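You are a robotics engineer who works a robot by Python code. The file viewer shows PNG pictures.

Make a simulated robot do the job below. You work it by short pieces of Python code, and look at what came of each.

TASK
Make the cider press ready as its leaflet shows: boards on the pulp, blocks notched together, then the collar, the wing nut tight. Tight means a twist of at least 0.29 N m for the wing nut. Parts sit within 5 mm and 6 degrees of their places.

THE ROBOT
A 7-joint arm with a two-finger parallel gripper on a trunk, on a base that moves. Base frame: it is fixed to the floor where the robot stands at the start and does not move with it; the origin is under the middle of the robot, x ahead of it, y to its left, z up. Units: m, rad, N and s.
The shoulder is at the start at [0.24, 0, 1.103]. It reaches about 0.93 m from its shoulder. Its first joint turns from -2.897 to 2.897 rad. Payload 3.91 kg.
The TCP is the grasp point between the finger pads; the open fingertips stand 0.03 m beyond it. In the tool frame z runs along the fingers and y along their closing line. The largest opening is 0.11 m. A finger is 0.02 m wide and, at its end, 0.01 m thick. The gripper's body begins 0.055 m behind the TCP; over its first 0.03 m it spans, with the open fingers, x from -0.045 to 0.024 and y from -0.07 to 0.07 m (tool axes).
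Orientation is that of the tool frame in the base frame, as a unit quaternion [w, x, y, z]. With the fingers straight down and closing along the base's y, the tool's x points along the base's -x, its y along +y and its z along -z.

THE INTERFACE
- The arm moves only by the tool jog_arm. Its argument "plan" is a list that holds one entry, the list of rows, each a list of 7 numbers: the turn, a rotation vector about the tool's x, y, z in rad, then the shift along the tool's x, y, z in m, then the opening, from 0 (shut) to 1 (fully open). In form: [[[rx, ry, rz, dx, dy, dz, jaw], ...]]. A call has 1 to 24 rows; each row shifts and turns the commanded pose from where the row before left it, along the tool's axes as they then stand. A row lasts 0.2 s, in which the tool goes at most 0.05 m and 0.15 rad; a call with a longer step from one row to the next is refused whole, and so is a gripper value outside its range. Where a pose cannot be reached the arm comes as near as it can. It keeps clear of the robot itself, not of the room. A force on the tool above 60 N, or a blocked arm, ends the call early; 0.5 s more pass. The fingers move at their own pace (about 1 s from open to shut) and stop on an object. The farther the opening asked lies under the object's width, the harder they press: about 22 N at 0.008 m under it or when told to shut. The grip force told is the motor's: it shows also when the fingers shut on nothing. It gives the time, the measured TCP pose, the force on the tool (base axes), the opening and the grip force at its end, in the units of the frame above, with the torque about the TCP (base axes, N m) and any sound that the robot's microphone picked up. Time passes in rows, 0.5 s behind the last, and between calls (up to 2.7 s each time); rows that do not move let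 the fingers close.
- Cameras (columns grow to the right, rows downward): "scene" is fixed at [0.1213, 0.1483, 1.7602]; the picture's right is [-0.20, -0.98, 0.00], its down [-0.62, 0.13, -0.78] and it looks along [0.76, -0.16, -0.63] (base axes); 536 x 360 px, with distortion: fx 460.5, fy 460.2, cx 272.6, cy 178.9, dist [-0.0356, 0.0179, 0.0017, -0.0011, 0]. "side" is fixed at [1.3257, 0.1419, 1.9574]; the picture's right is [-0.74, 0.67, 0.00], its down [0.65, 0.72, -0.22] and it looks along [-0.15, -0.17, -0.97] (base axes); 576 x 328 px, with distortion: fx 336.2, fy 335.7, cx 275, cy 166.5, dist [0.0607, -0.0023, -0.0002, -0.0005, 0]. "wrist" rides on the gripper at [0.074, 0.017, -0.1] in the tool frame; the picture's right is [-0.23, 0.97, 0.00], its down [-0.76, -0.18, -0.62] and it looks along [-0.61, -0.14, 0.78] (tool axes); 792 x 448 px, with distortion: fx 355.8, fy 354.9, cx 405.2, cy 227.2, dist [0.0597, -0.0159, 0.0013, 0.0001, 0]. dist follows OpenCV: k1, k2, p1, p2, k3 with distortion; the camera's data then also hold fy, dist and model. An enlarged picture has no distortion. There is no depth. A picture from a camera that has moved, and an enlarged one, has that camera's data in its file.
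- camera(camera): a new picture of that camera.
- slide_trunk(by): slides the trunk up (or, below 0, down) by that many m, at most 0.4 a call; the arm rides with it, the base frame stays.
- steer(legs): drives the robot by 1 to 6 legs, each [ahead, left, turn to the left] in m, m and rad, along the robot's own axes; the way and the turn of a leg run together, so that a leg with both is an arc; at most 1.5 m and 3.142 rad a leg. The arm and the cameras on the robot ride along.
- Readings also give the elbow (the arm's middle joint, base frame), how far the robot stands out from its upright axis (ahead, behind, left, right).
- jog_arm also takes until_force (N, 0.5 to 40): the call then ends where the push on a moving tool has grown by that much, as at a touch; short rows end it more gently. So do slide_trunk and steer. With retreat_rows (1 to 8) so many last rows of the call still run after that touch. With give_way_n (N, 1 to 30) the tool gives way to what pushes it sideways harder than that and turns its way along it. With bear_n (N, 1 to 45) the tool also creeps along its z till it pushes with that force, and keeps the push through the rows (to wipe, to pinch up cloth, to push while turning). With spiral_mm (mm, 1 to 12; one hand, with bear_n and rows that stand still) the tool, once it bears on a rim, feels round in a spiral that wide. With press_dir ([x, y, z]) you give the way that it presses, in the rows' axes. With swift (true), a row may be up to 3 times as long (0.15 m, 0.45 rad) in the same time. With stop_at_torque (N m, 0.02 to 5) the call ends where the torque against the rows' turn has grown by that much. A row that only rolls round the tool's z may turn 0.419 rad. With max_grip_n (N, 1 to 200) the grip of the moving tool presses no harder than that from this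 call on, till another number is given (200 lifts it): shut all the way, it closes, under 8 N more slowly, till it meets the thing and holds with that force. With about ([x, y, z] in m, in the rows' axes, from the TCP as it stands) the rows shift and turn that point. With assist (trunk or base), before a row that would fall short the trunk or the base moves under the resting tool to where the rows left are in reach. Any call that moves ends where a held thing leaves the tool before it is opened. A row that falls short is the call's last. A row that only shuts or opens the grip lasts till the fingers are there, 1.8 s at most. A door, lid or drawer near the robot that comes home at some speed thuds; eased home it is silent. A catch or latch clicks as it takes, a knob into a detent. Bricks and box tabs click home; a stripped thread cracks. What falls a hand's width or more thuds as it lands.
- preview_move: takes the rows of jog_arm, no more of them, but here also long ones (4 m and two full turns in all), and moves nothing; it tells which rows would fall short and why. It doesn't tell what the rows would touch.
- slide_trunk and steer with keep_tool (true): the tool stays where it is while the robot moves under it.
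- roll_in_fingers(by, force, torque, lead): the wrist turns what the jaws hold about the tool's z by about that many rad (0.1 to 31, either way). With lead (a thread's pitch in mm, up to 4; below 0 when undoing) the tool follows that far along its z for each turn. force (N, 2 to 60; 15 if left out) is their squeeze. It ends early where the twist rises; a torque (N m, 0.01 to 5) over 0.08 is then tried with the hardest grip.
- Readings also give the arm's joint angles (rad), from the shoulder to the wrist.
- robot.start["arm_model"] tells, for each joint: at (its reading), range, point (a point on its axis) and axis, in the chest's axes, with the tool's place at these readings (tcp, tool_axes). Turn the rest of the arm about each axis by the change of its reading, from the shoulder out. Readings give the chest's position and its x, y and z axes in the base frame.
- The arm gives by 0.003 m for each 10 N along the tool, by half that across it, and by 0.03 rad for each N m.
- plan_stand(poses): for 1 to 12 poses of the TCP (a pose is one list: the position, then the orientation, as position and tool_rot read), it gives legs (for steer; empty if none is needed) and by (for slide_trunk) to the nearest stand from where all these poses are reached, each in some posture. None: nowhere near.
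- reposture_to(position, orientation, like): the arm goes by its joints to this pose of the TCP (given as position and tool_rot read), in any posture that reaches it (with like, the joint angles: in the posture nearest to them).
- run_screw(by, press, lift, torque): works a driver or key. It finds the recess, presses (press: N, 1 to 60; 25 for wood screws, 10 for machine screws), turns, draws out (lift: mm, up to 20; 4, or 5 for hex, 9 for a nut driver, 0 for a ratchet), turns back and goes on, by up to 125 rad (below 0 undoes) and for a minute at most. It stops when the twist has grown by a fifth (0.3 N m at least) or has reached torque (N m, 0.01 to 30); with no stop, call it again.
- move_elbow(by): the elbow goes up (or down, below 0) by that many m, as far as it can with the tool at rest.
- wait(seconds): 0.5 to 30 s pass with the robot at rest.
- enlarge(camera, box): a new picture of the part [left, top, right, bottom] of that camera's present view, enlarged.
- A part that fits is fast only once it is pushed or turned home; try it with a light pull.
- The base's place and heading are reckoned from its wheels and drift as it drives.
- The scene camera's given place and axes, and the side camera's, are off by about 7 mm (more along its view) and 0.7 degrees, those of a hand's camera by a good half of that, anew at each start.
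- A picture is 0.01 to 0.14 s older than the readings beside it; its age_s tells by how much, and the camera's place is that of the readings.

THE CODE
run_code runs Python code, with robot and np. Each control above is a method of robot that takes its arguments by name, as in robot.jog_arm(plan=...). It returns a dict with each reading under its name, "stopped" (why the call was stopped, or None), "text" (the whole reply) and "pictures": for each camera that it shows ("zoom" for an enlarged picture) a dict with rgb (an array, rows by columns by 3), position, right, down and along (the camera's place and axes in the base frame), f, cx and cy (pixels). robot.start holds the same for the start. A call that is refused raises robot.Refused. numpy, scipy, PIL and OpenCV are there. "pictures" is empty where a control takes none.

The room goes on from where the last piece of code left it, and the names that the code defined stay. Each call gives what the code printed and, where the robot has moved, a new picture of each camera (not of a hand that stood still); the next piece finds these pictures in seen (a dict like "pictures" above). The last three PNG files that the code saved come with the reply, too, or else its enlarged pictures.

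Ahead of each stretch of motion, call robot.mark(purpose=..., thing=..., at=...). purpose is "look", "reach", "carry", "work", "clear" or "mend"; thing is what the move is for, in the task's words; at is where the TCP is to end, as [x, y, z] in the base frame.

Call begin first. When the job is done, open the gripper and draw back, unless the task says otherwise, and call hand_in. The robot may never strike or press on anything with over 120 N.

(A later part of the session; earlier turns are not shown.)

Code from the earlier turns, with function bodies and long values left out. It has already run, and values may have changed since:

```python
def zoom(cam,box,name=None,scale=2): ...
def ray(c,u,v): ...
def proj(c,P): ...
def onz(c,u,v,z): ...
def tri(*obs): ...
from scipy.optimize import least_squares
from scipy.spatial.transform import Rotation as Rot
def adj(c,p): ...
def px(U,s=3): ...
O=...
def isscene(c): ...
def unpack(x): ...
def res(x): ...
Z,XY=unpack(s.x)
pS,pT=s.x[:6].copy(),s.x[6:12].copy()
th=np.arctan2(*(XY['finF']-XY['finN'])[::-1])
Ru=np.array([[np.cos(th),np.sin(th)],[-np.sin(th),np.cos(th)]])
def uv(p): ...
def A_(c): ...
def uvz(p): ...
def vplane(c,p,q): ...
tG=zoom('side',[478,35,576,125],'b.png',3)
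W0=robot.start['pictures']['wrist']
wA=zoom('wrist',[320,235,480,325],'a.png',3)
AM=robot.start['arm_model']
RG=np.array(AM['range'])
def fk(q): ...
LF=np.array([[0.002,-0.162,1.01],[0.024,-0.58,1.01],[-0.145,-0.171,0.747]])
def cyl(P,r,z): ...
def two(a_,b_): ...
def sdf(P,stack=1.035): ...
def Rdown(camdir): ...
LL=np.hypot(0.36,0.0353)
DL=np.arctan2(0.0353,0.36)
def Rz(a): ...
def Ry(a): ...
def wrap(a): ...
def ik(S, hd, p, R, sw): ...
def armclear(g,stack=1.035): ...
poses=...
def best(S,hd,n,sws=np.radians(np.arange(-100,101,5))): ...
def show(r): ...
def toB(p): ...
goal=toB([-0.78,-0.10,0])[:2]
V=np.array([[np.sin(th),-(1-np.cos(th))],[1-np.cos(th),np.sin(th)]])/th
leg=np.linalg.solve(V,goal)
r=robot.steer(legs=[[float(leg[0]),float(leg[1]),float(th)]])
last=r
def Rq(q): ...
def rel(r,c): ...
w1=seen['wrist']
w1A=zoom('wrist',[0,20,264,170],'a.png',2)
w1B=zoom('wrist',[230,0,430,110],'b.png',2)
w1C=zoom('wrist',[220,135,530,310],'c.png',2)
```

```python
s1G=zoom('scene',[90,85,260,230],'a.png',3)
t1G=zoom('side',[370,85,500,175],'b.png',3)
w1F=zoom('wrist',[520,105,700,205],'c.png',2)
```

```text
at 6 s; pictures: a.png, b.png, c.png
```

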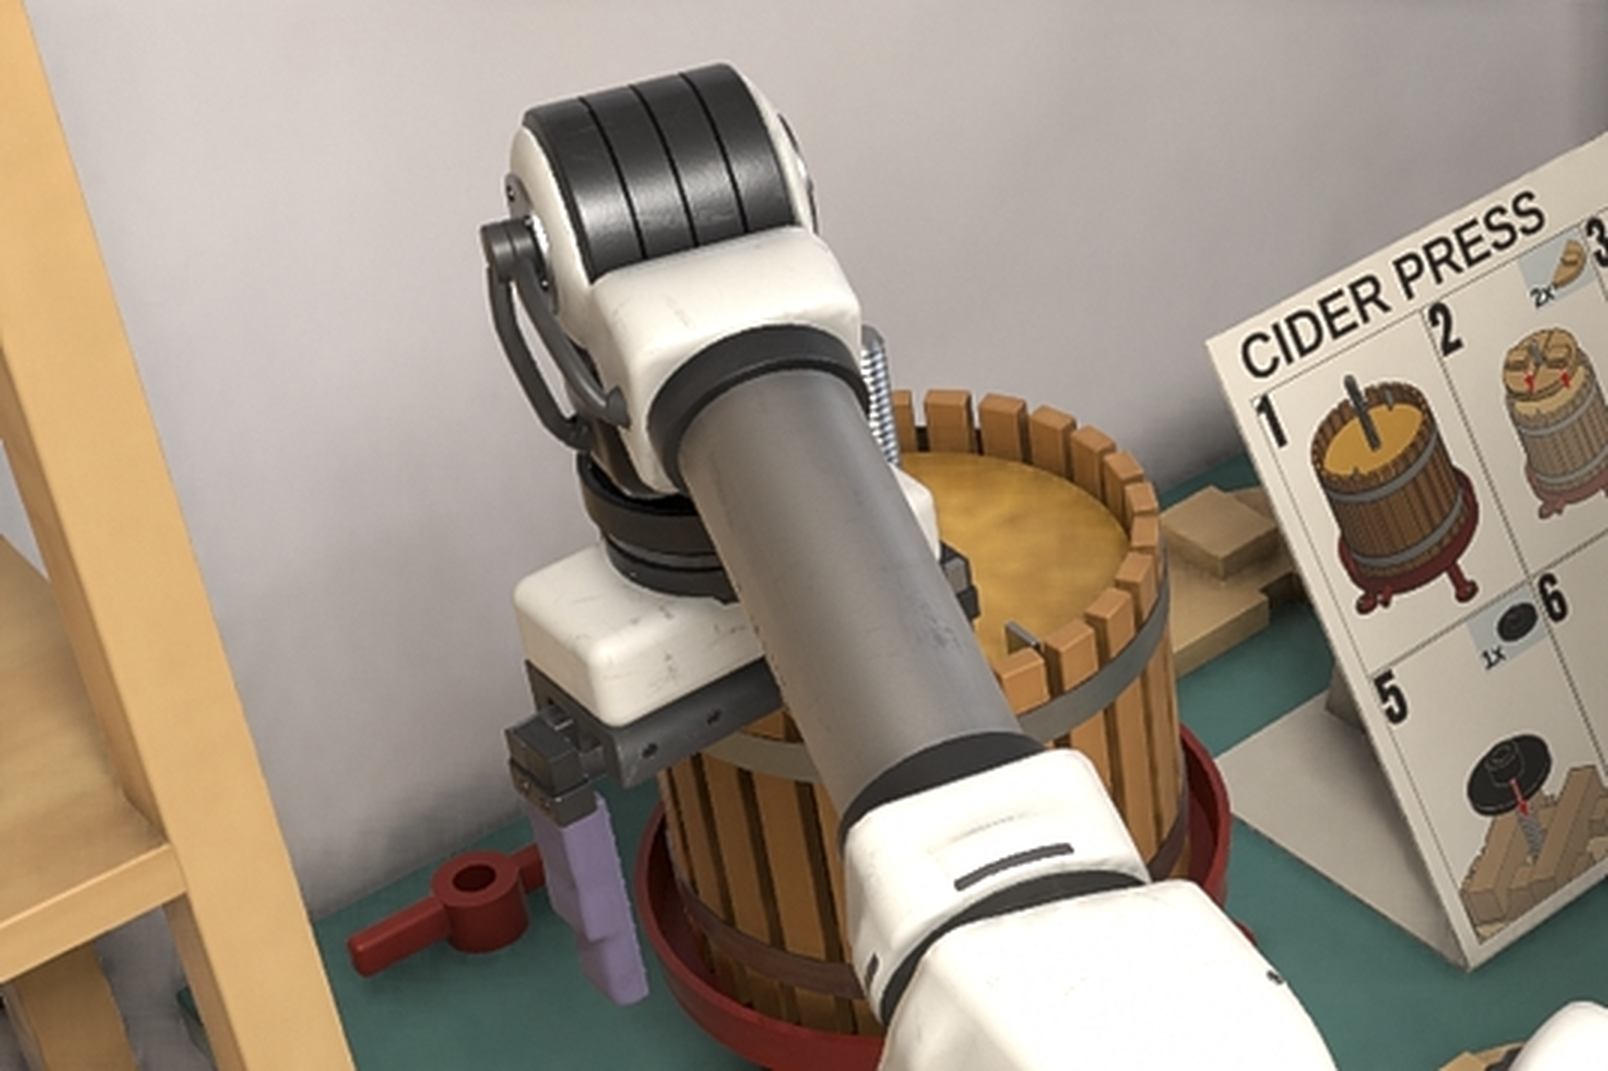

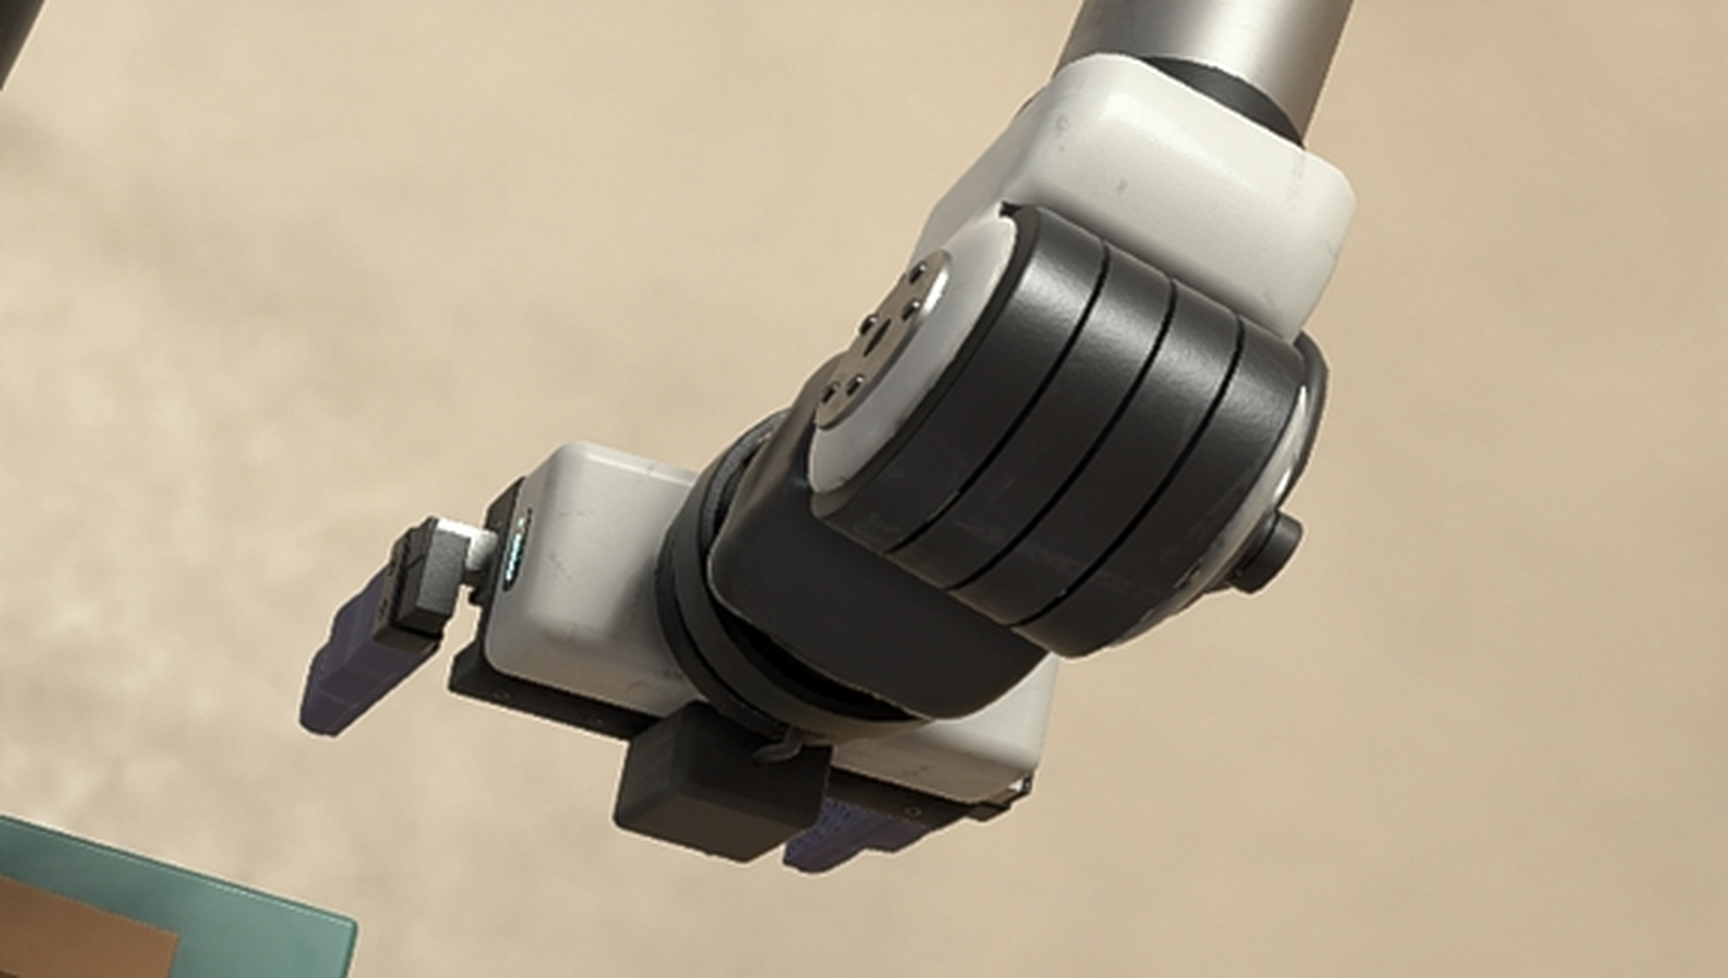

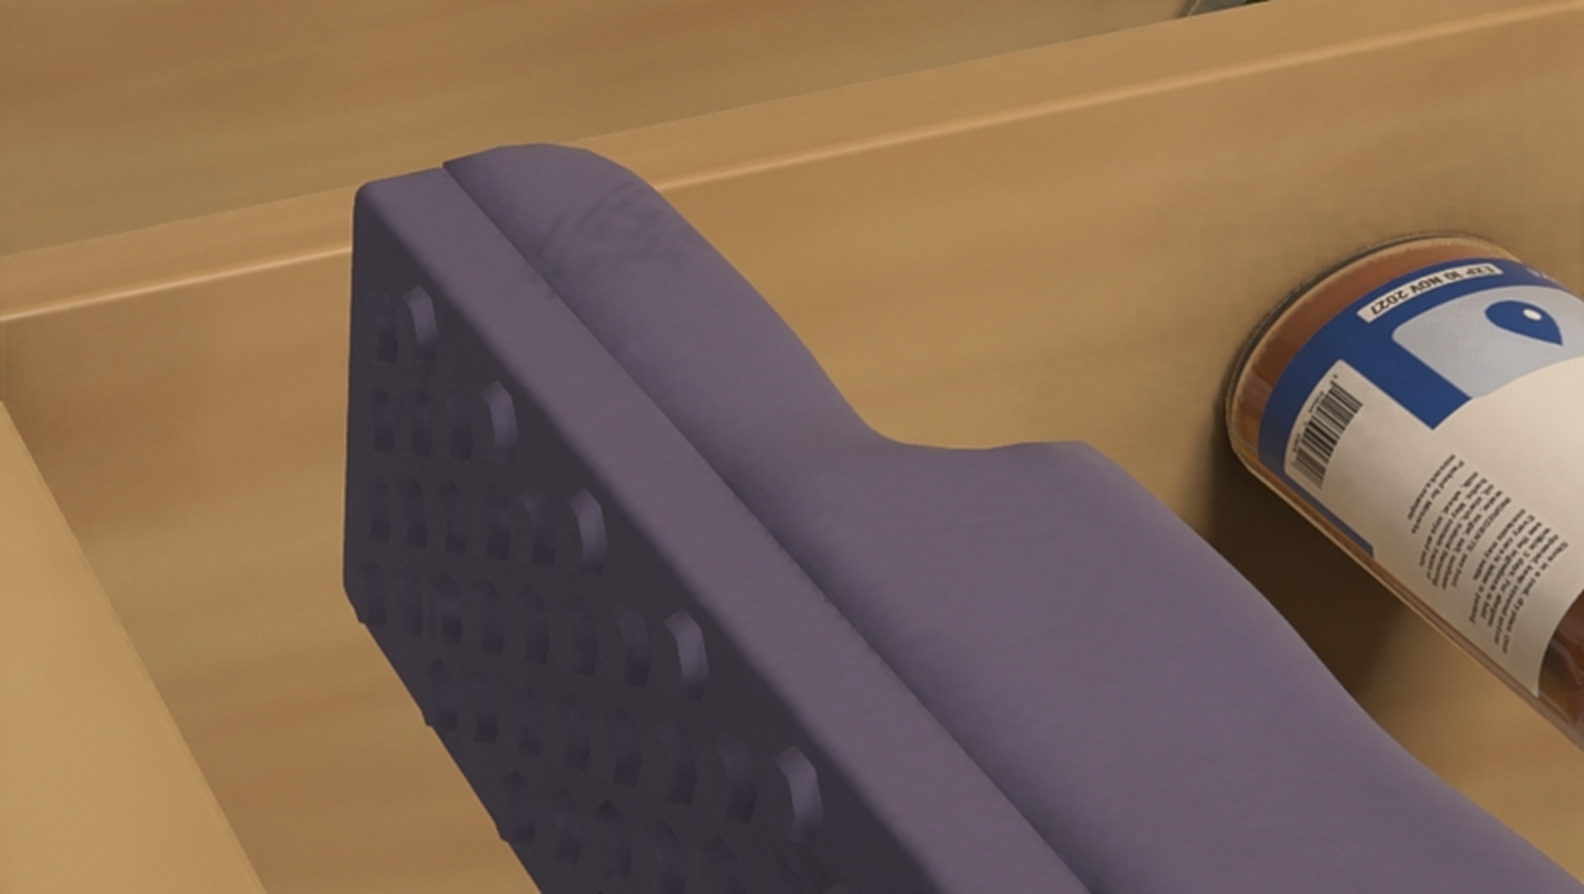

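```python
LOG=[(robot.start,W0),(last,w1)]
def camM(c):
    M=np.stack([c['right'],c['down'],c['along']],1); U,_,Vt=np.linalg.svd(M); return U@Vt
TM=np.array([0.0738,0.0170,-0.0996]); RM=Rot.from_matrix([Rq(r_['tool_rot']).T@camM(c_) for r_,c_ in LOG[:1]]).mean().as_matrix()
def toolof(c):
    R=camM(c)@RM.T; return np.array(c['position'])-R@TM,R
C0=np.array([1.2,0.15,0])
def odo(p,R,o): # reported -> world
    return Rz(o[2])@(p-C0)+C0+np.r_[o[:2],0],Rz(o[2])@R
def wcam(c,pW,p=np.zeros(3),R=np.eye(3)):
    d=dict(c); M=R@Rot.from_rotvec(pW[:3]).as_matrix()@RM; d['right'],d['down'],d['along']=M.T; d['position']=p+R@(TM+pW[3:]); return d
VIEWS={'v0':(0,W0),'v1':(1,w1)}
WO=[('v0',wA,2,dict(U13=(695,644),U13b=(700,502),U14=(820,734),U14b=(823,593))),
 ('v1',w1A,2,dict(A1=(528,370),A2=(1326,112),A2b=(1355,93),A3=(863,261),A4=(963,230),A5=(888,302),A6=(987,271),col=(173,704))),
 ('v1',w1B,2,dict(U12=(232,290),U11=(323,526),U13=(1283,62),U14=(1329,318),U13b=(1291,29))),
 ('v1',w1C,2,dict(U24=(1031,133),U23=(1144,109),U23b=(1136,59),U24b=(1026,82),U21=(1119,543),U22=(1218,525),nut=(1026,821)))]
# pad corners seen by the hand camera: (cam,scale,opening,sx,sy,u,v)
PO=[(w1C,2,0.11,1,-1,284,258),(w1C,2,0.11,-1,-1,384,441),(w1F,2,0.11,1,1,355,186),(w1F,2,0.11,-1,1,343,590)]
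# pad corners in fixed cameras: (view,cam,scale,opening,sx,sy,u,v)
FO=[('v0',tG,3,0.11,-1,-1,864,574),('v0',tG,3,0.11,-1,1,1190,860),('v1',t1G,3,0.11,-1,-1,335,738),('v1',t1G,3,0.11,-1,1,783,864),('v1',s1G,3,0.11,1,1,648,996)]
from scipy.sparse import lil_matrix
def BA(verbose=True):
    global Z,XY,pS,pT,pW,ODO,PAD,VN,th,Ru
    zg=sorted({v[0] for v in O.values()}); xg=sorted({v[1] for v in O.values()}); vs=list(VIEWS); ns=max(v[0] for v in VIEWS.values())
    tp={k:toolof(VIEWS[k][1]) for k in vs}
    def up(x):
        i=21; od=np.vstack([np.zeros(3),x[i:i+3*ns].reshape(-1,3)]); i+=3*ns
        vn=dict(zip(vs,x[i:i+6*len(vs)].reshape(-1,6))); i+=6*len(vs)
        return x[:6],x[6:12],x[12:18],x[18:21],od,vn,dict(zip(zg,x[i:i+len(zg)])),dict(zip(xg,x[i+len(zg):].reshape(-1,2)))
    def res(x,lab=None):
        a,b,w,pad,od,vn,Z,XY=up(x); r=[]; cache={}
        def fc(c_):
            if id(c_) not in cache: cache[id(c_)]=adj(c_,a if isscene(c_) else b)
            return cache[id(c_)]
        def add(n,e):
            r.extend(e)
            if lab is not None: lab.append((n,e))
        T={}
        for k in vs:
            p,R=odo(*tp[k],od[VIEWS[k][0]]); T[k]=(p+vn[k][3:],Rot.from_rotvec(vn[k][:3]).as_matrix()@R); add(k,np.r_[vn[k][:3]/0.0012,vn[k][3:]/0.0007])
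        for n,(zn,xn,obs) in O.items():
            for c_,u,v in obs: add(n,(proj(fc(c_),np.r_[XY[xn],Z[zn]])[0]-px([u,v]))/0.5)
        for k,c_,s_,obs in WO:
            cc=wcam(c_,w,*T[k]); E=(proj(cc,[np.r_[XY[O[n][1]],Z[O[n][0]]] for n in obs])-px(list(obs.values()),s_))/0.8
            for n,e in zip(obs,E): add(k+n,e)
        def pc(g,sx,sy): return np.array([sx*pad[0],sy*(g/2+pad[1]),pad[2]])
        for c_,s_,g,sx,sy,u,v in PO: add('pad',(proj(wcam(c_,w),pc(g,sx,sy))[0]-px([u,v],s_))/(c_['f']*0.0012))
        for k,c_,s_,g,sx,sy,u,v in FO: add(k+'pad',(proj(fc(c_),T[k][0]+T[k][1]@pc(g,sx,sy))[0]-px([u,v],s_))/0.7)
        add('pS',np.r_[a[:3]/0.008,a[3:]/0.007]); add('pT',np.r_[b[:3]/0.008,b[3:]/0.007]); add('pW',np.r_[w[:3]/0.005,w[3:]/0.004])
        add('padp',(pad-[0.01,0.0003,0.03])/[0.0005,0.0005,0.0004]); add('odo',od[1:].ravel()/0.03)
        return np.array(r)
    x0=np.r_[pS,pT,np.zeros(6),0.01,0,0.03,np.zeros(3*ns+6*len(vs)),[Z.get(k,0.9) for k in zg],np.ravel([XY.get(k,XY['sp']) for k in xg])]
    s=least_squares(res,x0,x_scale=1e-3,max_nfev=12); pS,pT,pW,PAD,ODO,VN,Z,XY=up(s.x); lab=[]; res(s.x,lab)
    th=np.arctan2(*(XY['finF']-XY['finN'])[::-1]); Ru=np.array([[np.cos(th),np.sin(th)],[-np.sin(th),np.cos(th)]])
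    if verbose:
        print('rms',np.sqrt(np.mean(s.fun**2)),'\npS',pS,'\npT',pT,'\npW',pW,'\npad',PAD,'\nodo',ODO[1:],'th',np.degrees(th),'sp',XY['sp']); print({k:round(float(v),4) for k,v in Z.items()})
        print('big',[(n,np.round(e,1)) for n,e in lab if abs(e).max()>2.5])
import time; t0=time.time(); BA(); print(time.time()-t0)
for k in XY: print(k,uv(XY[k]),end='; ')
```

```text
rms 0.5516802007767145 
pS [ 0.0049 -0.0127 -0.0169 -0.0065  0.0068  0.001 ] 
pT [ 0.0003  0.005  -0.0036 -0.0036  0.0027  0.0008] 
pW [ 0.0035  0.0011  0.0008 -0.0003 -0.0029  0.0041] 
pad [0.0096 0.0007 0.03  ] 
odo [[-0.     -0.005   0.0061]] th 30.401823177132474 sp [1.223  0.1663]
{'bt': 0.7601, 'col': 0.7706, 'fin': 0.9904, 'ht': 0.7753, 'k': 0.7741, 'nut': 0.7706, 'sp': 1.0831, 't': 0.7434}
big []
1.4442517757415771
A1 [-0.2747 -0.1913]; A2 [-0.2829 -0.0074]; A3 [-0.2782 -0.1112]; A4 [-0.2792 -0.0874]; A5 [-0.2701 -0.1108]; A6 [-0.2714 -0.0874]; Ah1 [-0.2023 -0.1157]; Ah2 [-0.2043 -0.0765]; Ah3 [-0.2547 -0.0792]; Ah4 [-0.2531 -0.1178]; B1 [ 0.1191 -0.3738]; B2 [ 0.1098 -0.1893]; B3 [ 0.1147 -0.2937]; B4 [ 0.1138 -0.27  ]; Bh1 [ 0.1402 -0.3003]; Bh2 [ 0.138  -0.2608]; Bh3 [ 0.1894 -0.2576]; Bh4 [ 0.1914 -0.2977]; L11 [-0.1941 -0.5693]; L12 [-0.2251 -0.569 ]; L13 [-0.2251 -0.4206]; L14 [-0.1944 -0.4206]; L21 [ 0.1709 -0.1294]; L22 [0.1706 0.0195]; L23 [0.2016 0.02  ]; L24 [ 0.2022 -0.1295]; U11 [-0.2488  0.0336]; U12 [-0.2799  0.0347]; U13 [-0.2751  0.183 ]; U14 [-0.2441  0.1821]; U21 [0.0554 0.1822]; U22 [0.0546 0.2135]; U23 [-0.094   0.2122]; U24 [-0.0933  0.181 ]; col [-0.2306 -0.3124]; finF [0.0783 0.0002]; finN [-0.0782  0.0002]; nut [0.1851 0.1272]; sp [0. 0.];
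at 6 s; pictures: none, as the robot has not moved
```

```python
STAND=1
def T2W(p): return np.r_[XY['sp']+Ru.T@np.array(p[:2]),p[2]]
def T2B(p):
    o=ODO[STAND]; return Rz(-o[2])@(T2W(p)-C0-np.r_[o[:2],0])+C0
def poseT(c,stand=None):
    p,R=odo(*toolof(c),ODO[STAND if stand is None else stand]); return uvz(p),Rz(-th)@R
def Rof(s): return Rdown(s[3])@Ry(s[4])@Rot.from_rotvec([s[5],0,0]).as_matrix()
def stateof(p,R,yaw0):
    a=Rot.from_matrix(Rdown(yaw0).T@R).as_euler('ZYX'); return np.r_[p,yaw0-a[0],a[1],a[2]]
CUR=dict(yaw=-np.pi,jaw=0.11)
def now():
    c=robot.camera(camera='wrist')['pictures']['wrist']; s=stateof(*poseT(c),CUR['yaw']); CUR['yaw']=s[3]; CUR['cam']=c; return np.r_[s,CUR['jaw']]
def St(u,v,z,yaw,jaw,ty=0,tx=0): return np.array([u,v,z,np.radians(yaw),np.radians(ty),np.radians(tx),jaw])
def path(s0,wps,rad=0.04,vmax=0.04,wmax=0.14):
    P=[np.array(s0,float)]+[np.array(w,float) for w in wps]; D=[P[0]]
    rads=rad if hasattr(rad,'__len__') else [rad]*len(P)
    for i in range(1,len(P)):
        if i<len(P)-1:
            f1=min(0.5,rads[i-1]/max(1e-6,np.linalg.norm((P[i]-P[i-1])[:3]))); f2=min(0.5,rads[i-1]/max(1e-6,np.linalg.norm((P[i+1]-P[i])[:3])))
            a=P[i]+(P[i-1]-P[i])*f1; b=P[i]+(P[i+1]-P[i])*f2; st=D[-1]
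            D+=[st+(a-st)*t for t in np.linspace(0,1,20)[1:]]+[(1-t)**2*a+2*t*(1-t)*P[i]+t*t*b for t in np.linspace(0,1,20)[1:]]
        else: st=D[-1]; D+=[st+(P[i]-st)*t for t in np.linspace(0,1,20)[1:]]
    D=np.array(D); d=np.diff(D,axis=0); L=np.r_[0,np.cumsum(np.maximum(np.linalg.norm(d[:,:3],axis=1)/vmax,np.linalg.norm(d[:,3:6],axis=1)/wmax)+1e-9)]
    n=1
    while True:
        w=np.minimum(1,np.minimum(np.arange(1,n+1)*0.4,np.arange(n,0,-1)*0.35))
        if w.sum()>=L[-1]: break
        n+=1
    t=np.r_[0,np.cumsum(w)]/w.sum()*L[-1]
    return np.stack([np.interp(t,L,D[:,k]) for k in range(7)],1)
def rows(S):
    out=[]
    for a,b in zip(S[:-1],S[1:]):
        Ra=Rof(a); out.append([float(x) for x in np.r_[Rot.from_matrix(Ra.T@Rof(b)).as_rotvec(),Ra.T@(b-a)[:3],np.clip(b[6]/0.11,0,1)]])
    return out
def armT(r):
    q=np.array(r['joint angles']); tcp,R,pts,axs=fk(q); Rc=np.array(r['chest axes']).T
    f=lambda p: uvz(odo(np.array(r['chest position'])+Rc@p,np.eye(3),ODO[STAND])[0])
    g=dict(S=f(pts[1]),E=f(pts[3]),Eu=f(pts[1]+0.36*axs[2]),Ef=f(pts[5]-0.36*axs[4]),W=f(pts[5]),p=f(tcp))
    n=g['W']-g['S']; n/=np.linalg.norm(n); up=np.array([0,0,1.])-n[2]*n; up/=np.linalg.norm(up); e=g['E']-g['S']; g['sw']=np.degrees(np.arctan2(e@np.cross(up,n),e@up)); return g
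def brief(r):
    global last; last=r
    s=now(); g=armT(r); LOG.append((r,CUR['cam']))
    std=('time_s','position','tool_rot','contact_force','ft_torque','grip_width','finger_force','joint angles','elbow','trunk travel','robot x','stands out','chest')
    extra=[l for l in r['text'].split('\n') if not l.startswith(std)]
    print('t',r['time_s'],'T',s[:3],np.degrees(s[3:6]).round(2),'F',(Rz(-th)@r['contact_force']).round(1),'M',(Rz(-th)@r['ft_torque']).round(2),'grip',r['grip_width'],r['finger_force'],'| q',r['joint angles'],'sw',round(g['sw']),'S',g['S'].round(3),'stop',r['stopped'],extra)
    return s
def run(S,**kw):
    R_=rows(S); k=int(np.ceil(len(R_)/24)); m=int(np.ceil(len(R_)/k))
    for i in range(0,len(R_),m):
        r=robot.jog_arm(plan=[R_[i:i+m]],**kw); j=min(i+m,len(R_)); CUR['yaw']=S[j][3]; CUR['jaw']=S[j][6]
        if r['stopped']: break
    brief(r); return r
def prev(S):
    R_=rows(S)
    if len(R_)>24: R_=rows(S[np.unique(np.linspace(0,len(S)-1,25).round().astype(int))])
    r=robot.preview_move(plan=[R_]); print(len(S)-1,'rows;',r['text'][:700]); return r
def mark(purpose,thing,s): robot.mark(purpose=purpose,thing=thing,at=[round(float(x),4) for x in T2B(s[:3])])
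def boardframe(n):
    a,b=uv(XY[n+'1']),uv(XY[n+'2']); M=(a+b+uv(XY[n+'3'])+uv(XY[n+'4']))/4; e=(b-a)/np.linalg.norm(b-a); nn=np.array([e[1],-e[0]]); return M,nn,np.degrees(np.arctan2(nn[1],nn[0]))
s=brief(last)
M_,n_,a_=boardframe('A'); gA=St(*(M_+0.061*n_),Z['bt']+0.032,a_,0.062); pre=gA.copy(); pre[2]+=0.045
mid=(s+pre)/2; mid=pre.copy(); mid[:4]=pre[:4]+(s-pre)[:4]*[0.1,0.1,0.3,0.1]
S=path(s,[mid,pre],rad=0.08,wmax=0.148); print(gA); pr=prev(S)
```

```text
t 5.7 T [-0.2531  0.1965  1.1182] [-179.26   -0.04   -0.03] F [-0.8  0.1 -0.3] M [-0.03  0.01 -0.03] grip 0.1099 0.1 | q [-1.787, 1.641, 1.178, 2.007, 1.332, 1.892, 2.869] sw 99 S [-0.541 -0.107  1.163] stop None []
[-0.2178 -0.0966  0.7921  0.0443  0.      0.      0.062 ]
24 rows; every row is in reach
at 6 s; pictures: scene, wrist, side
```

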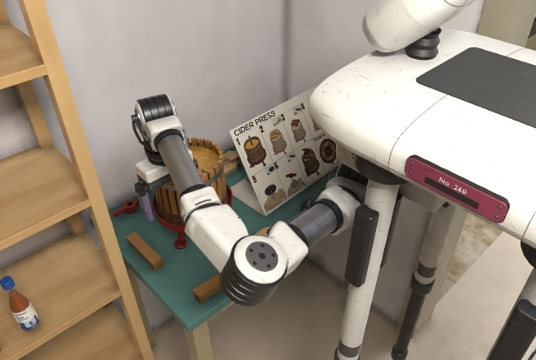

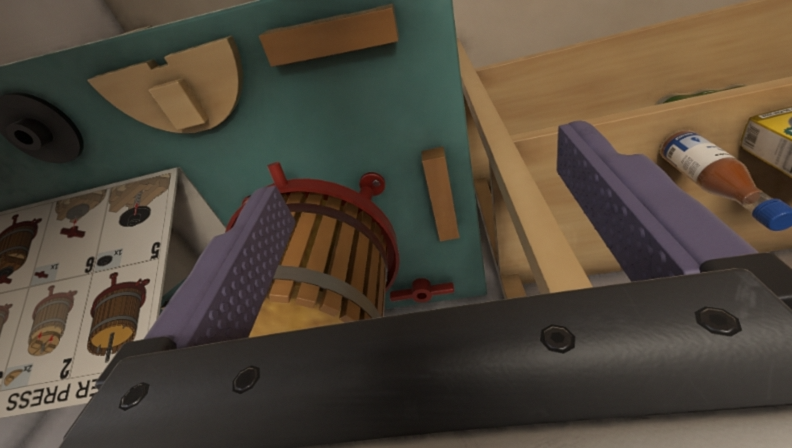

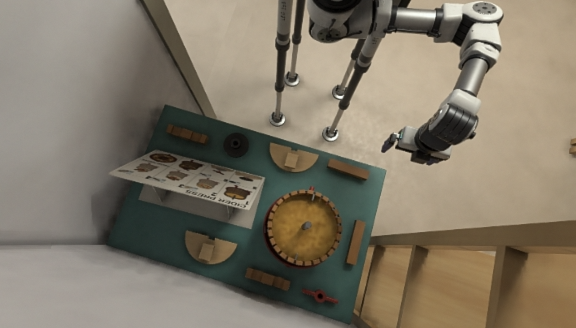

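```python
mark('reach','board',gA)
r=run(S); w2=CUR['cam']
def WC(c,stand=None):
    p,R=poseT(c,stand); return wcam(c,pW,p,R)
def FC(c):
    d=A_(c); d['position']=uvz(d['position'])
    for k in('right','down','along'): d[k]=Rz(-th)@d[k]
    return d
def Pn(n): return np.r_[uv(XY[O[n][1]]),Z[O[n][0]]]
w2A=zoom('wrist',[190,70,620,313],'a.png',2)
for n in ['A1','A2','A3','A4','A5','A6','U11','U12']: print(n,proj(WC(w2A),Pn(n))[0]*2+0.5)
t2G=zoom('side',[240,95,384,177],'b.png',3)
s2G=zoom('scene',[200,150,335,240],'c.png',3)
```

```text
t 10.9 T [-0.2212 -0.0991  0.8362] [ 2.81 -0.22  0.12] F [-0.7 -0.4  0.7] M [-0.02 -0.02  0.  ] grip 0.0629 0.0 | q [-1.117, 1.663, 2.007, 2.347, 1.815, 1.199, -1.292] sw 75 S [-0.54  -0.107  1.162] stop None ["joints allow a turn about the tool's z of: [4.363, -2.094]"]
A1 [1467.6244  445.4782]
A2 [359.665  641.4677]
A3 [951.5016 536.7466]
A4 [808.7095 561.7406]
A5 [943.5648 497.0917]
A6 [800.3504 524.3463]
U11 [ -1.2228 573.7024]
U12 [ 94.3471 716.7843]
at 11 s; pictures: scene, wrist, side, a.png, b.png, c.png
```

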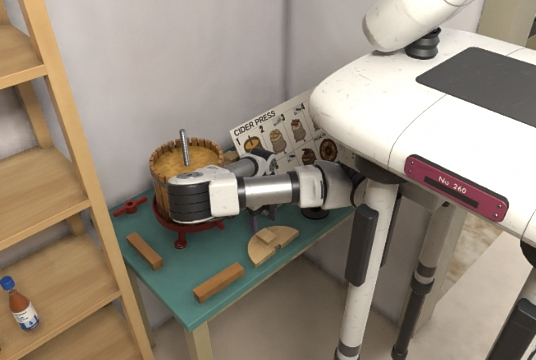

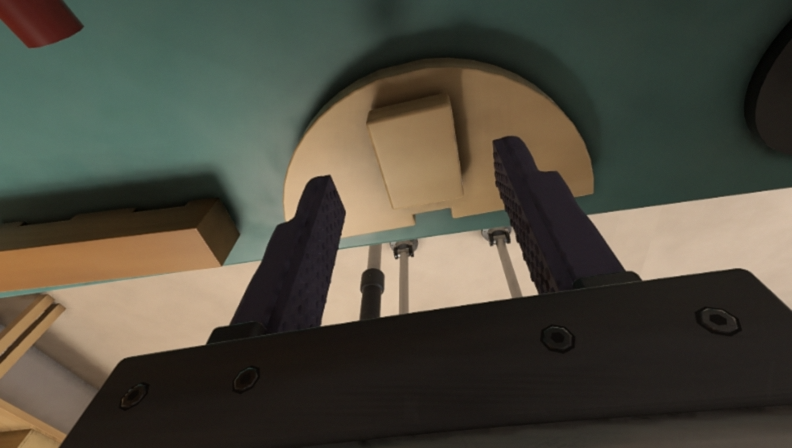

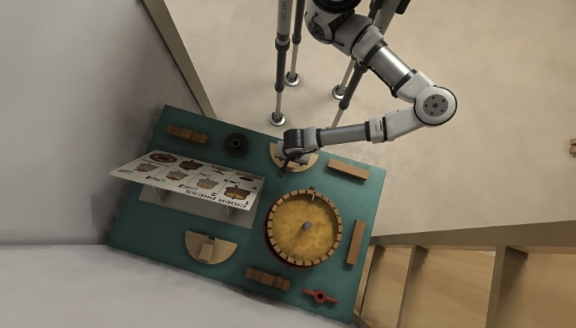

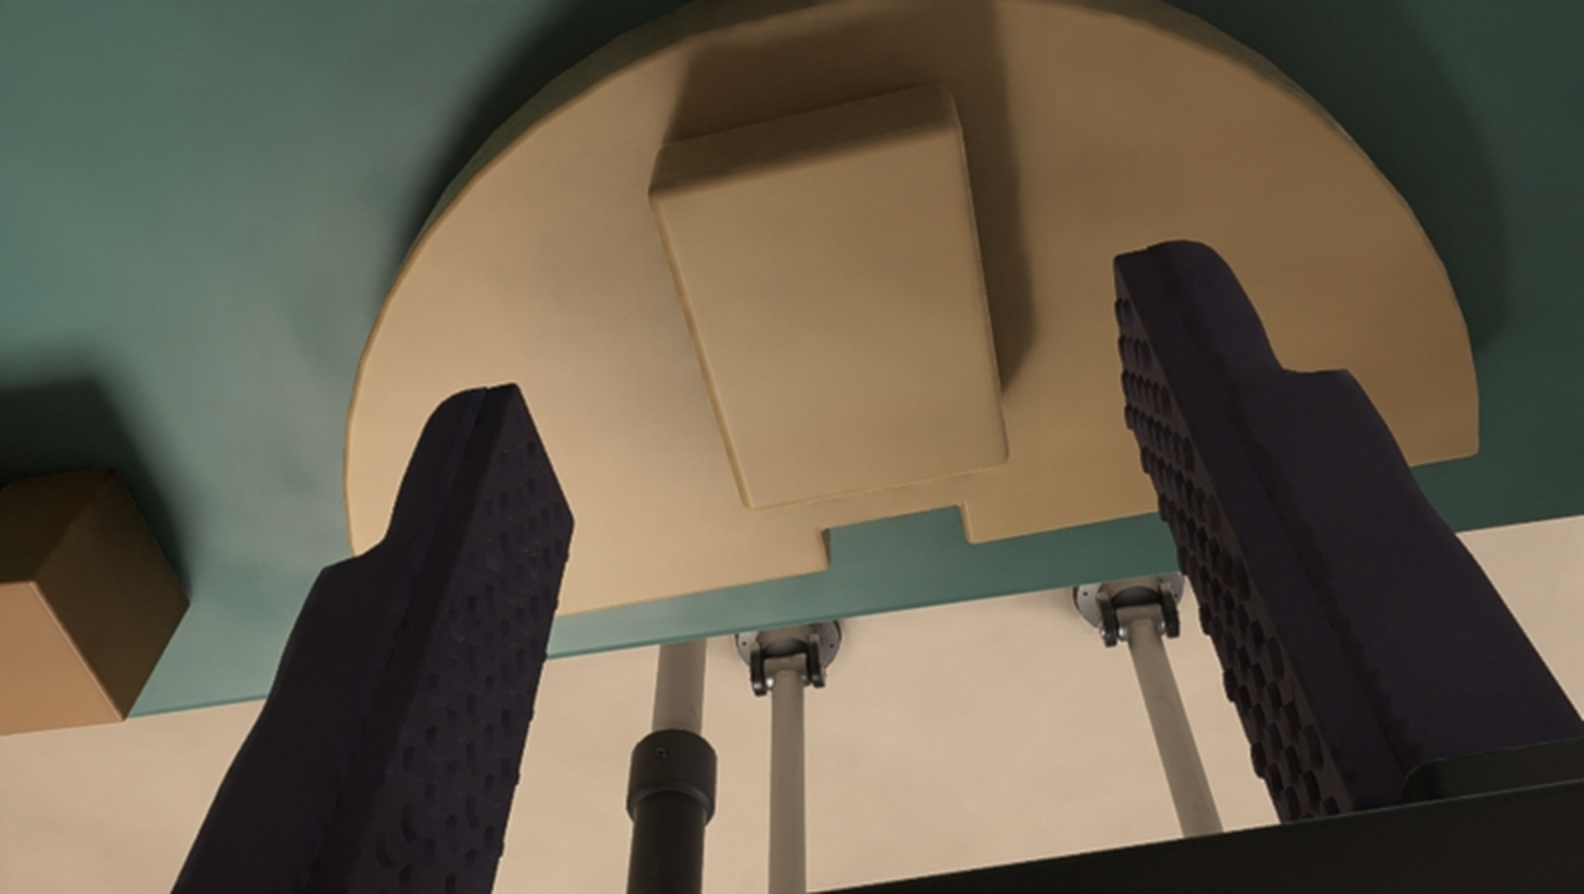

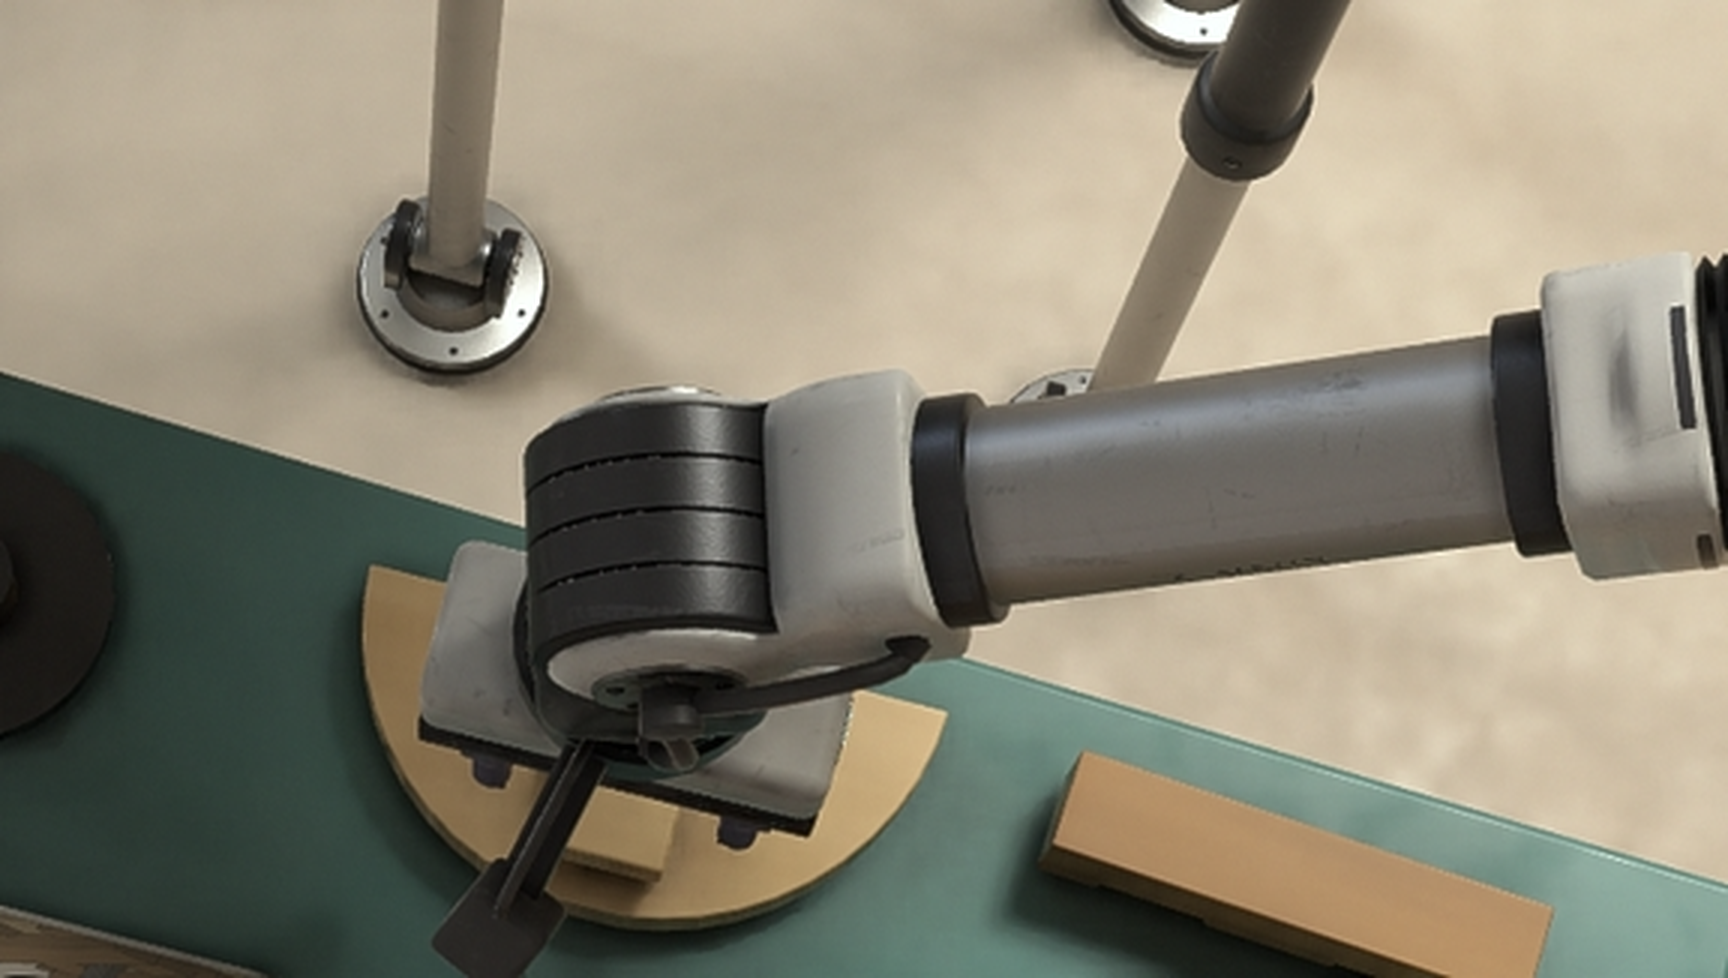

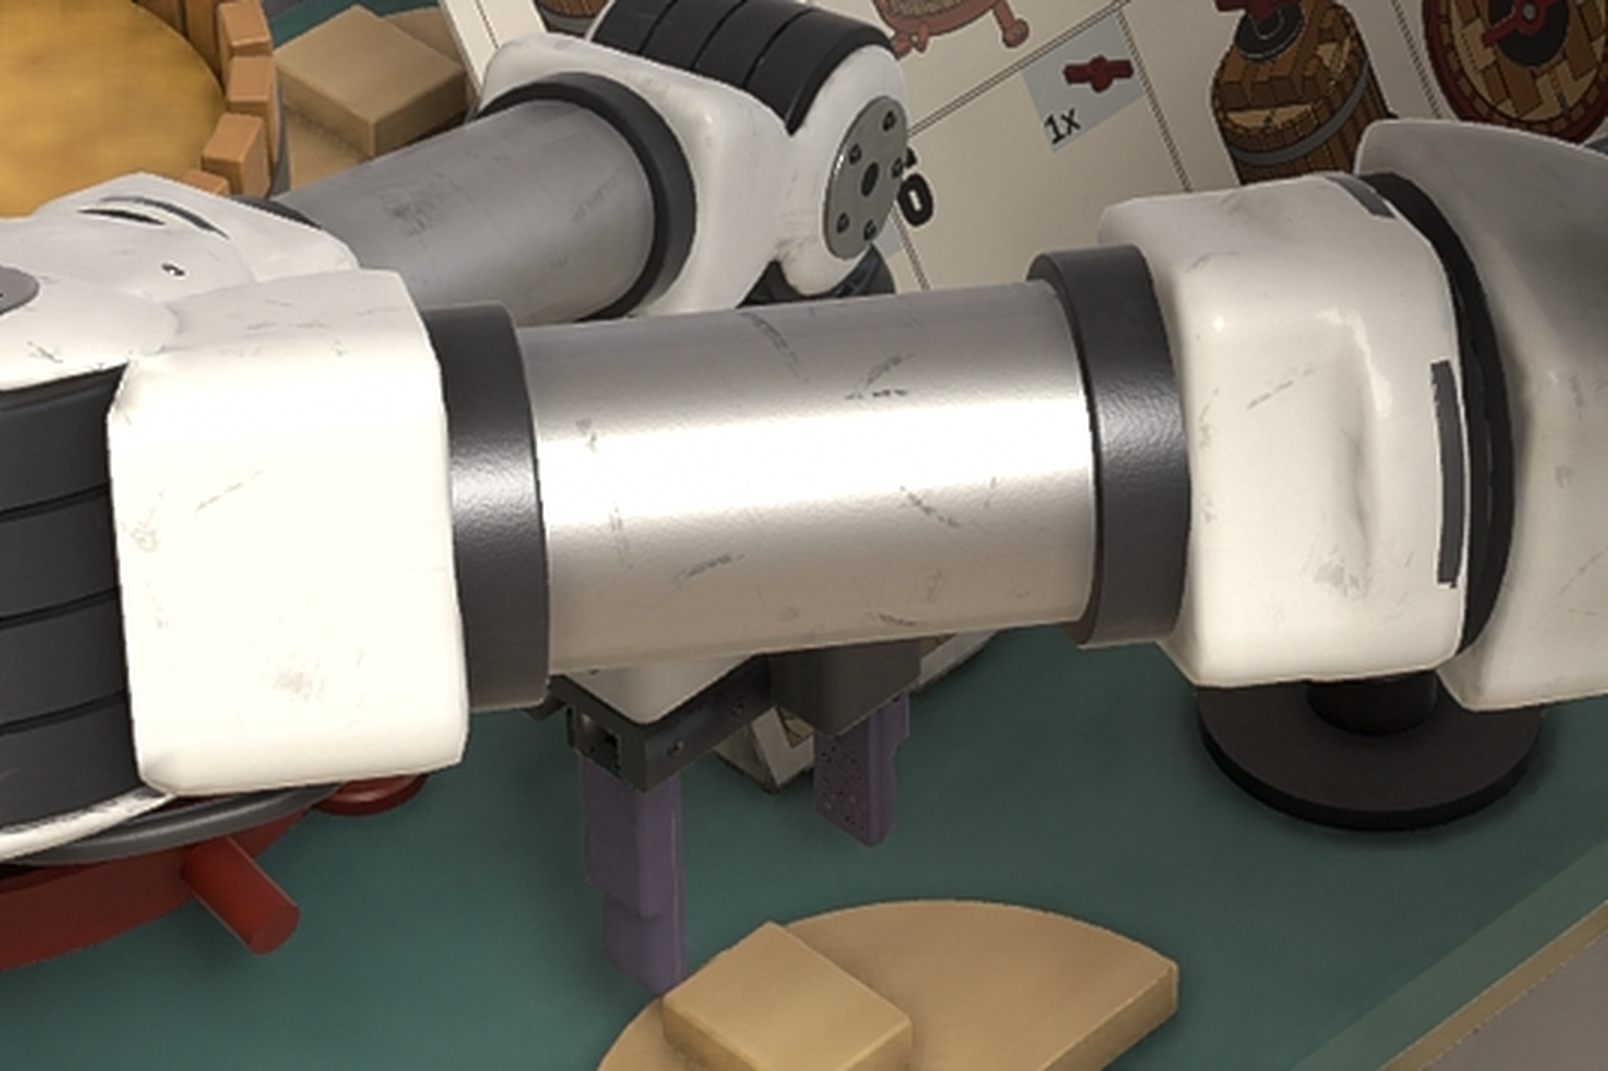

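```python
VIEWS['v2']=(1,w2)
WO.append(('v2',w2A,2,dict(A1=(1478,454),A3=(970,545),A4=(825,571),A5=(960,504),A6=(818,531),U11=(34,581),U12=(125,720),U12b=(190,603),U11b=(110,468))))
PO+=[(w2A,2,0.0629,1,-1,516,382),(w2A,2,0.0629,-1,-1,575,521),(w2A,2,0.0629,1,1,1114,256)]
FO+=[('v2',s2G,3,0.0629,1,1,815,811),('v2',s2G,3,0.0629,-1,1,871,849)]
BA()
for r_,c_ in LOG: print(toolof(c_)[0]-r_['position'],np.degrees(Rot.from_matrix(Rq(r_['tool_rot']).T@toolof(c_)[1]).as_rotvec()), np.array(r_['chest position'])+np.array(r_['chest axes']).T@fk(r_['joint angles'])[0]-toolof(c_)[0])
print(VN)
print(now(), boardframe('A'))
def hit(c,U,s,z): return onz(c,*px(U,s),z)
for n,U in WO[-1][3].items(): print(n,hit(WC(w2A),U,2,Pn(n)[2])-Pn(n))
for U in [(648,194),(960,125),(1009,462),(745,510)]: print(hit(WC(w2A),U,2,Z['ht']))
t2C=zoom('side',[250,135,346,190],'b.png',3)
```

```text
rms 0.5984372502691825 
pS [ 0.0046 -0.0121 -0.0185 -0.0088  0.0069  0.0049] 
pT [-0.0003  0.0056 -0.0051  0.0007  0.0013  0.0049] 
pW [ 0.0037  0.0021  0.0026 -0.0001 -0.0027  0.0035] 
pad [0.0097 0.001  0.03  ] 
odo [[ 0.0027 -0.0046  0.0072]] th 30.32613762935581 sp [1.2263 0.1645]
{'bt': 0.7581, 'col': 0.7686, 'fin': 0.9894, 'ht': 0.7733, 'k': 0.772, 'nut': 0.7682, 'sp': 1.0826, 't': 0.7411}
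big []
[-0.0001 -0.0003 -0.0004] [-0.  0. -0.] [-0.0007  0.0007 -0.0002]
[ 0.0002  0.0007 -0.0001] [-0.0644  0.0754  0.0644] [-0.0004 -0.0014  0.0002]
[ 0.0002  0.0007 -0.0001] [-0.0644  0.0754  0.0644] [-0.0004 -0.0014  0.0002]
[-0.002  -0.0033 -0.0008] [-0.025  -0.1454  0.1347] [ 0.0015  0.0011 -0.0005]
{'v0': array([ 0.0003, -0.0004,  0.0006,  0.0001, -0.0001,  0.0002]), 'v1': array([-0.0007,  0.0007, -0.0007, -0.0008, -0.001 , -0.0005]), 'v2': array([-0.    ,  0.0002, -0.0003,  0.0008,  0.001 ,  0.0003])}
[-0.2204 -0.0974  0.8362  0.0514 -0.0039  0.002   0.062 ] (array([-0.2806, -0.0998]), array([0.999 , 0.0443]), np.float64(2.537103321608657))
A1 [-0.0008 -0.0004  0.    ]
A3 [-0.0012 -0.0006  0.    ]
A4 [-0.0013 -0.0002  0.    ]
A5 [-0.0008 -0.0004  0.    ]
A6 [-0.0008 -0.0003  0.    ]
U11 [-0.0013 -0.0008  0.    ]
U12 [-0.001  -0.0009  0.    ]
U12b [-0.0007 -0.001   0.    ]
U11b [-0.0008 -0.0003  0.    ]
[-0.207  -0.0777  0.7733]
[-0.2052 -0.117   0.7733]
[-0.2553 -0.1191  0.7733]
[-0.2569 -0.0798  0.7733]
at 11 s; pictures: b.png
```

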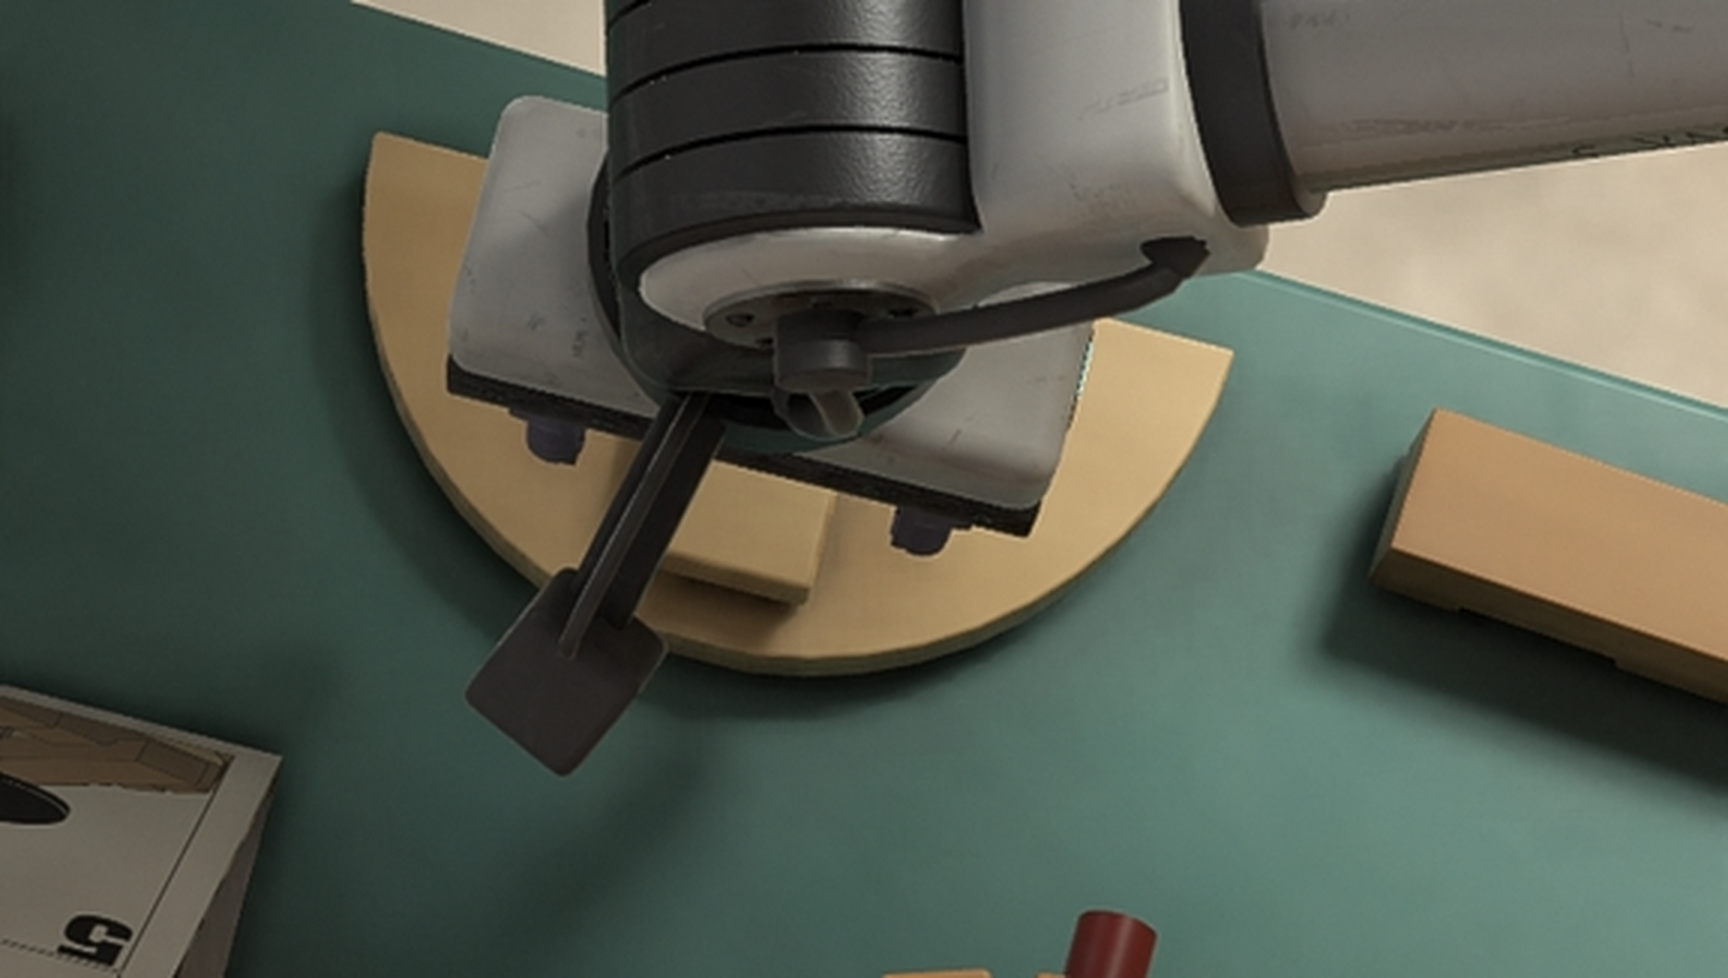

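```python
r=robot.camera(camera='wrist'); print(r.keys(), r['text']); print(toolof(r['pictures']['wrist'])[0], toolof(seen['wrist'])[0], last['position'], last['pictures'].keys())
if last['pictures']: print(toolof(last['pictures']['wrist'])[0])
p_,R_=poseT(w2)
def intool(c,U,s,zt_,p_=p_,R_=R_):
    o,d=ray(FC(c),*px(U,s)); o=R_.T@(o-p_); d=R_.T@d; return o+d*(zt_-o[2])/d[2]
for U,z_ in [((465,695),-0.11),((565,778),-0.11),((668,650),-0.13),((567,567),-0.13),((447,391),-0.055),((1030,537),-0.055),((574,461),0.03),((893,545),0.03)]: print(U,intool(t2C,U,3,z_))
wc=wcam(seen['wrist'],pW)
for U in [(122,358),(745,268)]:
    o,d=ray(wc,*U); print([o+d*(z_-o[2])/d[2] for z_ in(-0.055,-0.053)])
```

```text
dict_keys(['stopped', 'text', 'taken', 'pictures']) taken
[ 1.0813 -0.0254  0.8362] [ 1.0813 -0.0254  0.8362] [1.0833, -0.0221, 0.837] dict_keys([])
(465, 695) [ 0.0893  0.0346 -0.11  ]
(565, 778) [ 0.0992  0.0142 -0.11  ]
(668, 650) [ 0.0771  0.002  -0.13  ]
(567, 567) [ 0.0673  0.0223 -0.13  ]
(447, 391) [ 0.0235  0.0549 -0.055 ]
(1030, 537) [ 0.0235 -0.056  -0.055 ]
(574, 461) [0.0098 0.0323 0.03  ]
(893, 545) [ 0.0106 -0.0332  0.03  ]
[array([ 0.0221, -0.0562, -0.055 ]), array([ 0.0196, -0.0596, -0.053 ])]
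[array([ 0.0221,  0.0561, -0.055 ]), array([ 0.0196,  0.0581, -0.053 ])]
at 11 s; pictures: none, as the robot has not moved
```

```python
s=now(); M_,n_,a_=boardframe('A'); M_=M_+[-0.001,-0.0005]
gA=St(*(M_+0.061*n_),Z['bt']+0.0325,a_,0.055)
S=path(s,[gA],vmax=0.02); c_=gA.copy(); c_[6]=0.025; S=np.vstack([S,gA,c_])
r=run(S); w3=CUR['cam']
w3A=zoom('wrist',[130,110,680,350],'a.png',2)
s3G=zoom('scene',[230,205,320,265],'b.png',3)
for n in ['A1','A2','A3','A4','A5','A6']: print(n,proj(WC(w3A),Pn(n))[0]*2+0.5)
```

```text
t 12.6 T [-0.218  -0.1041  0.8035] [ 2.17  0.37 -1.89] F [ 0.5 -8.8 29. ] M [-0.8   0.18  0.13] grip 0.0268 4.6 | q [-1.107, 1.6, 2.082, 2.306, 1.902, 1.145, -1.279] sw 75 S [-0.54  -0.108  1.163] stop None ['mean force: [4.45, -4.43, 29.15]', "joints allow a turn about the tool's z of: [4.538, -2.269]"]
A1 [1362.901   447.0885]
A2 [386.5399 636.5935]
A3 [909.5401 535.278 ]
A4 [782.5304 560.0176]
A5 [900.9382 502.9794]
A6 [774.3113 529.1532]
at 13 s; pictures: scene, wrist, side, a.png, b.png
```

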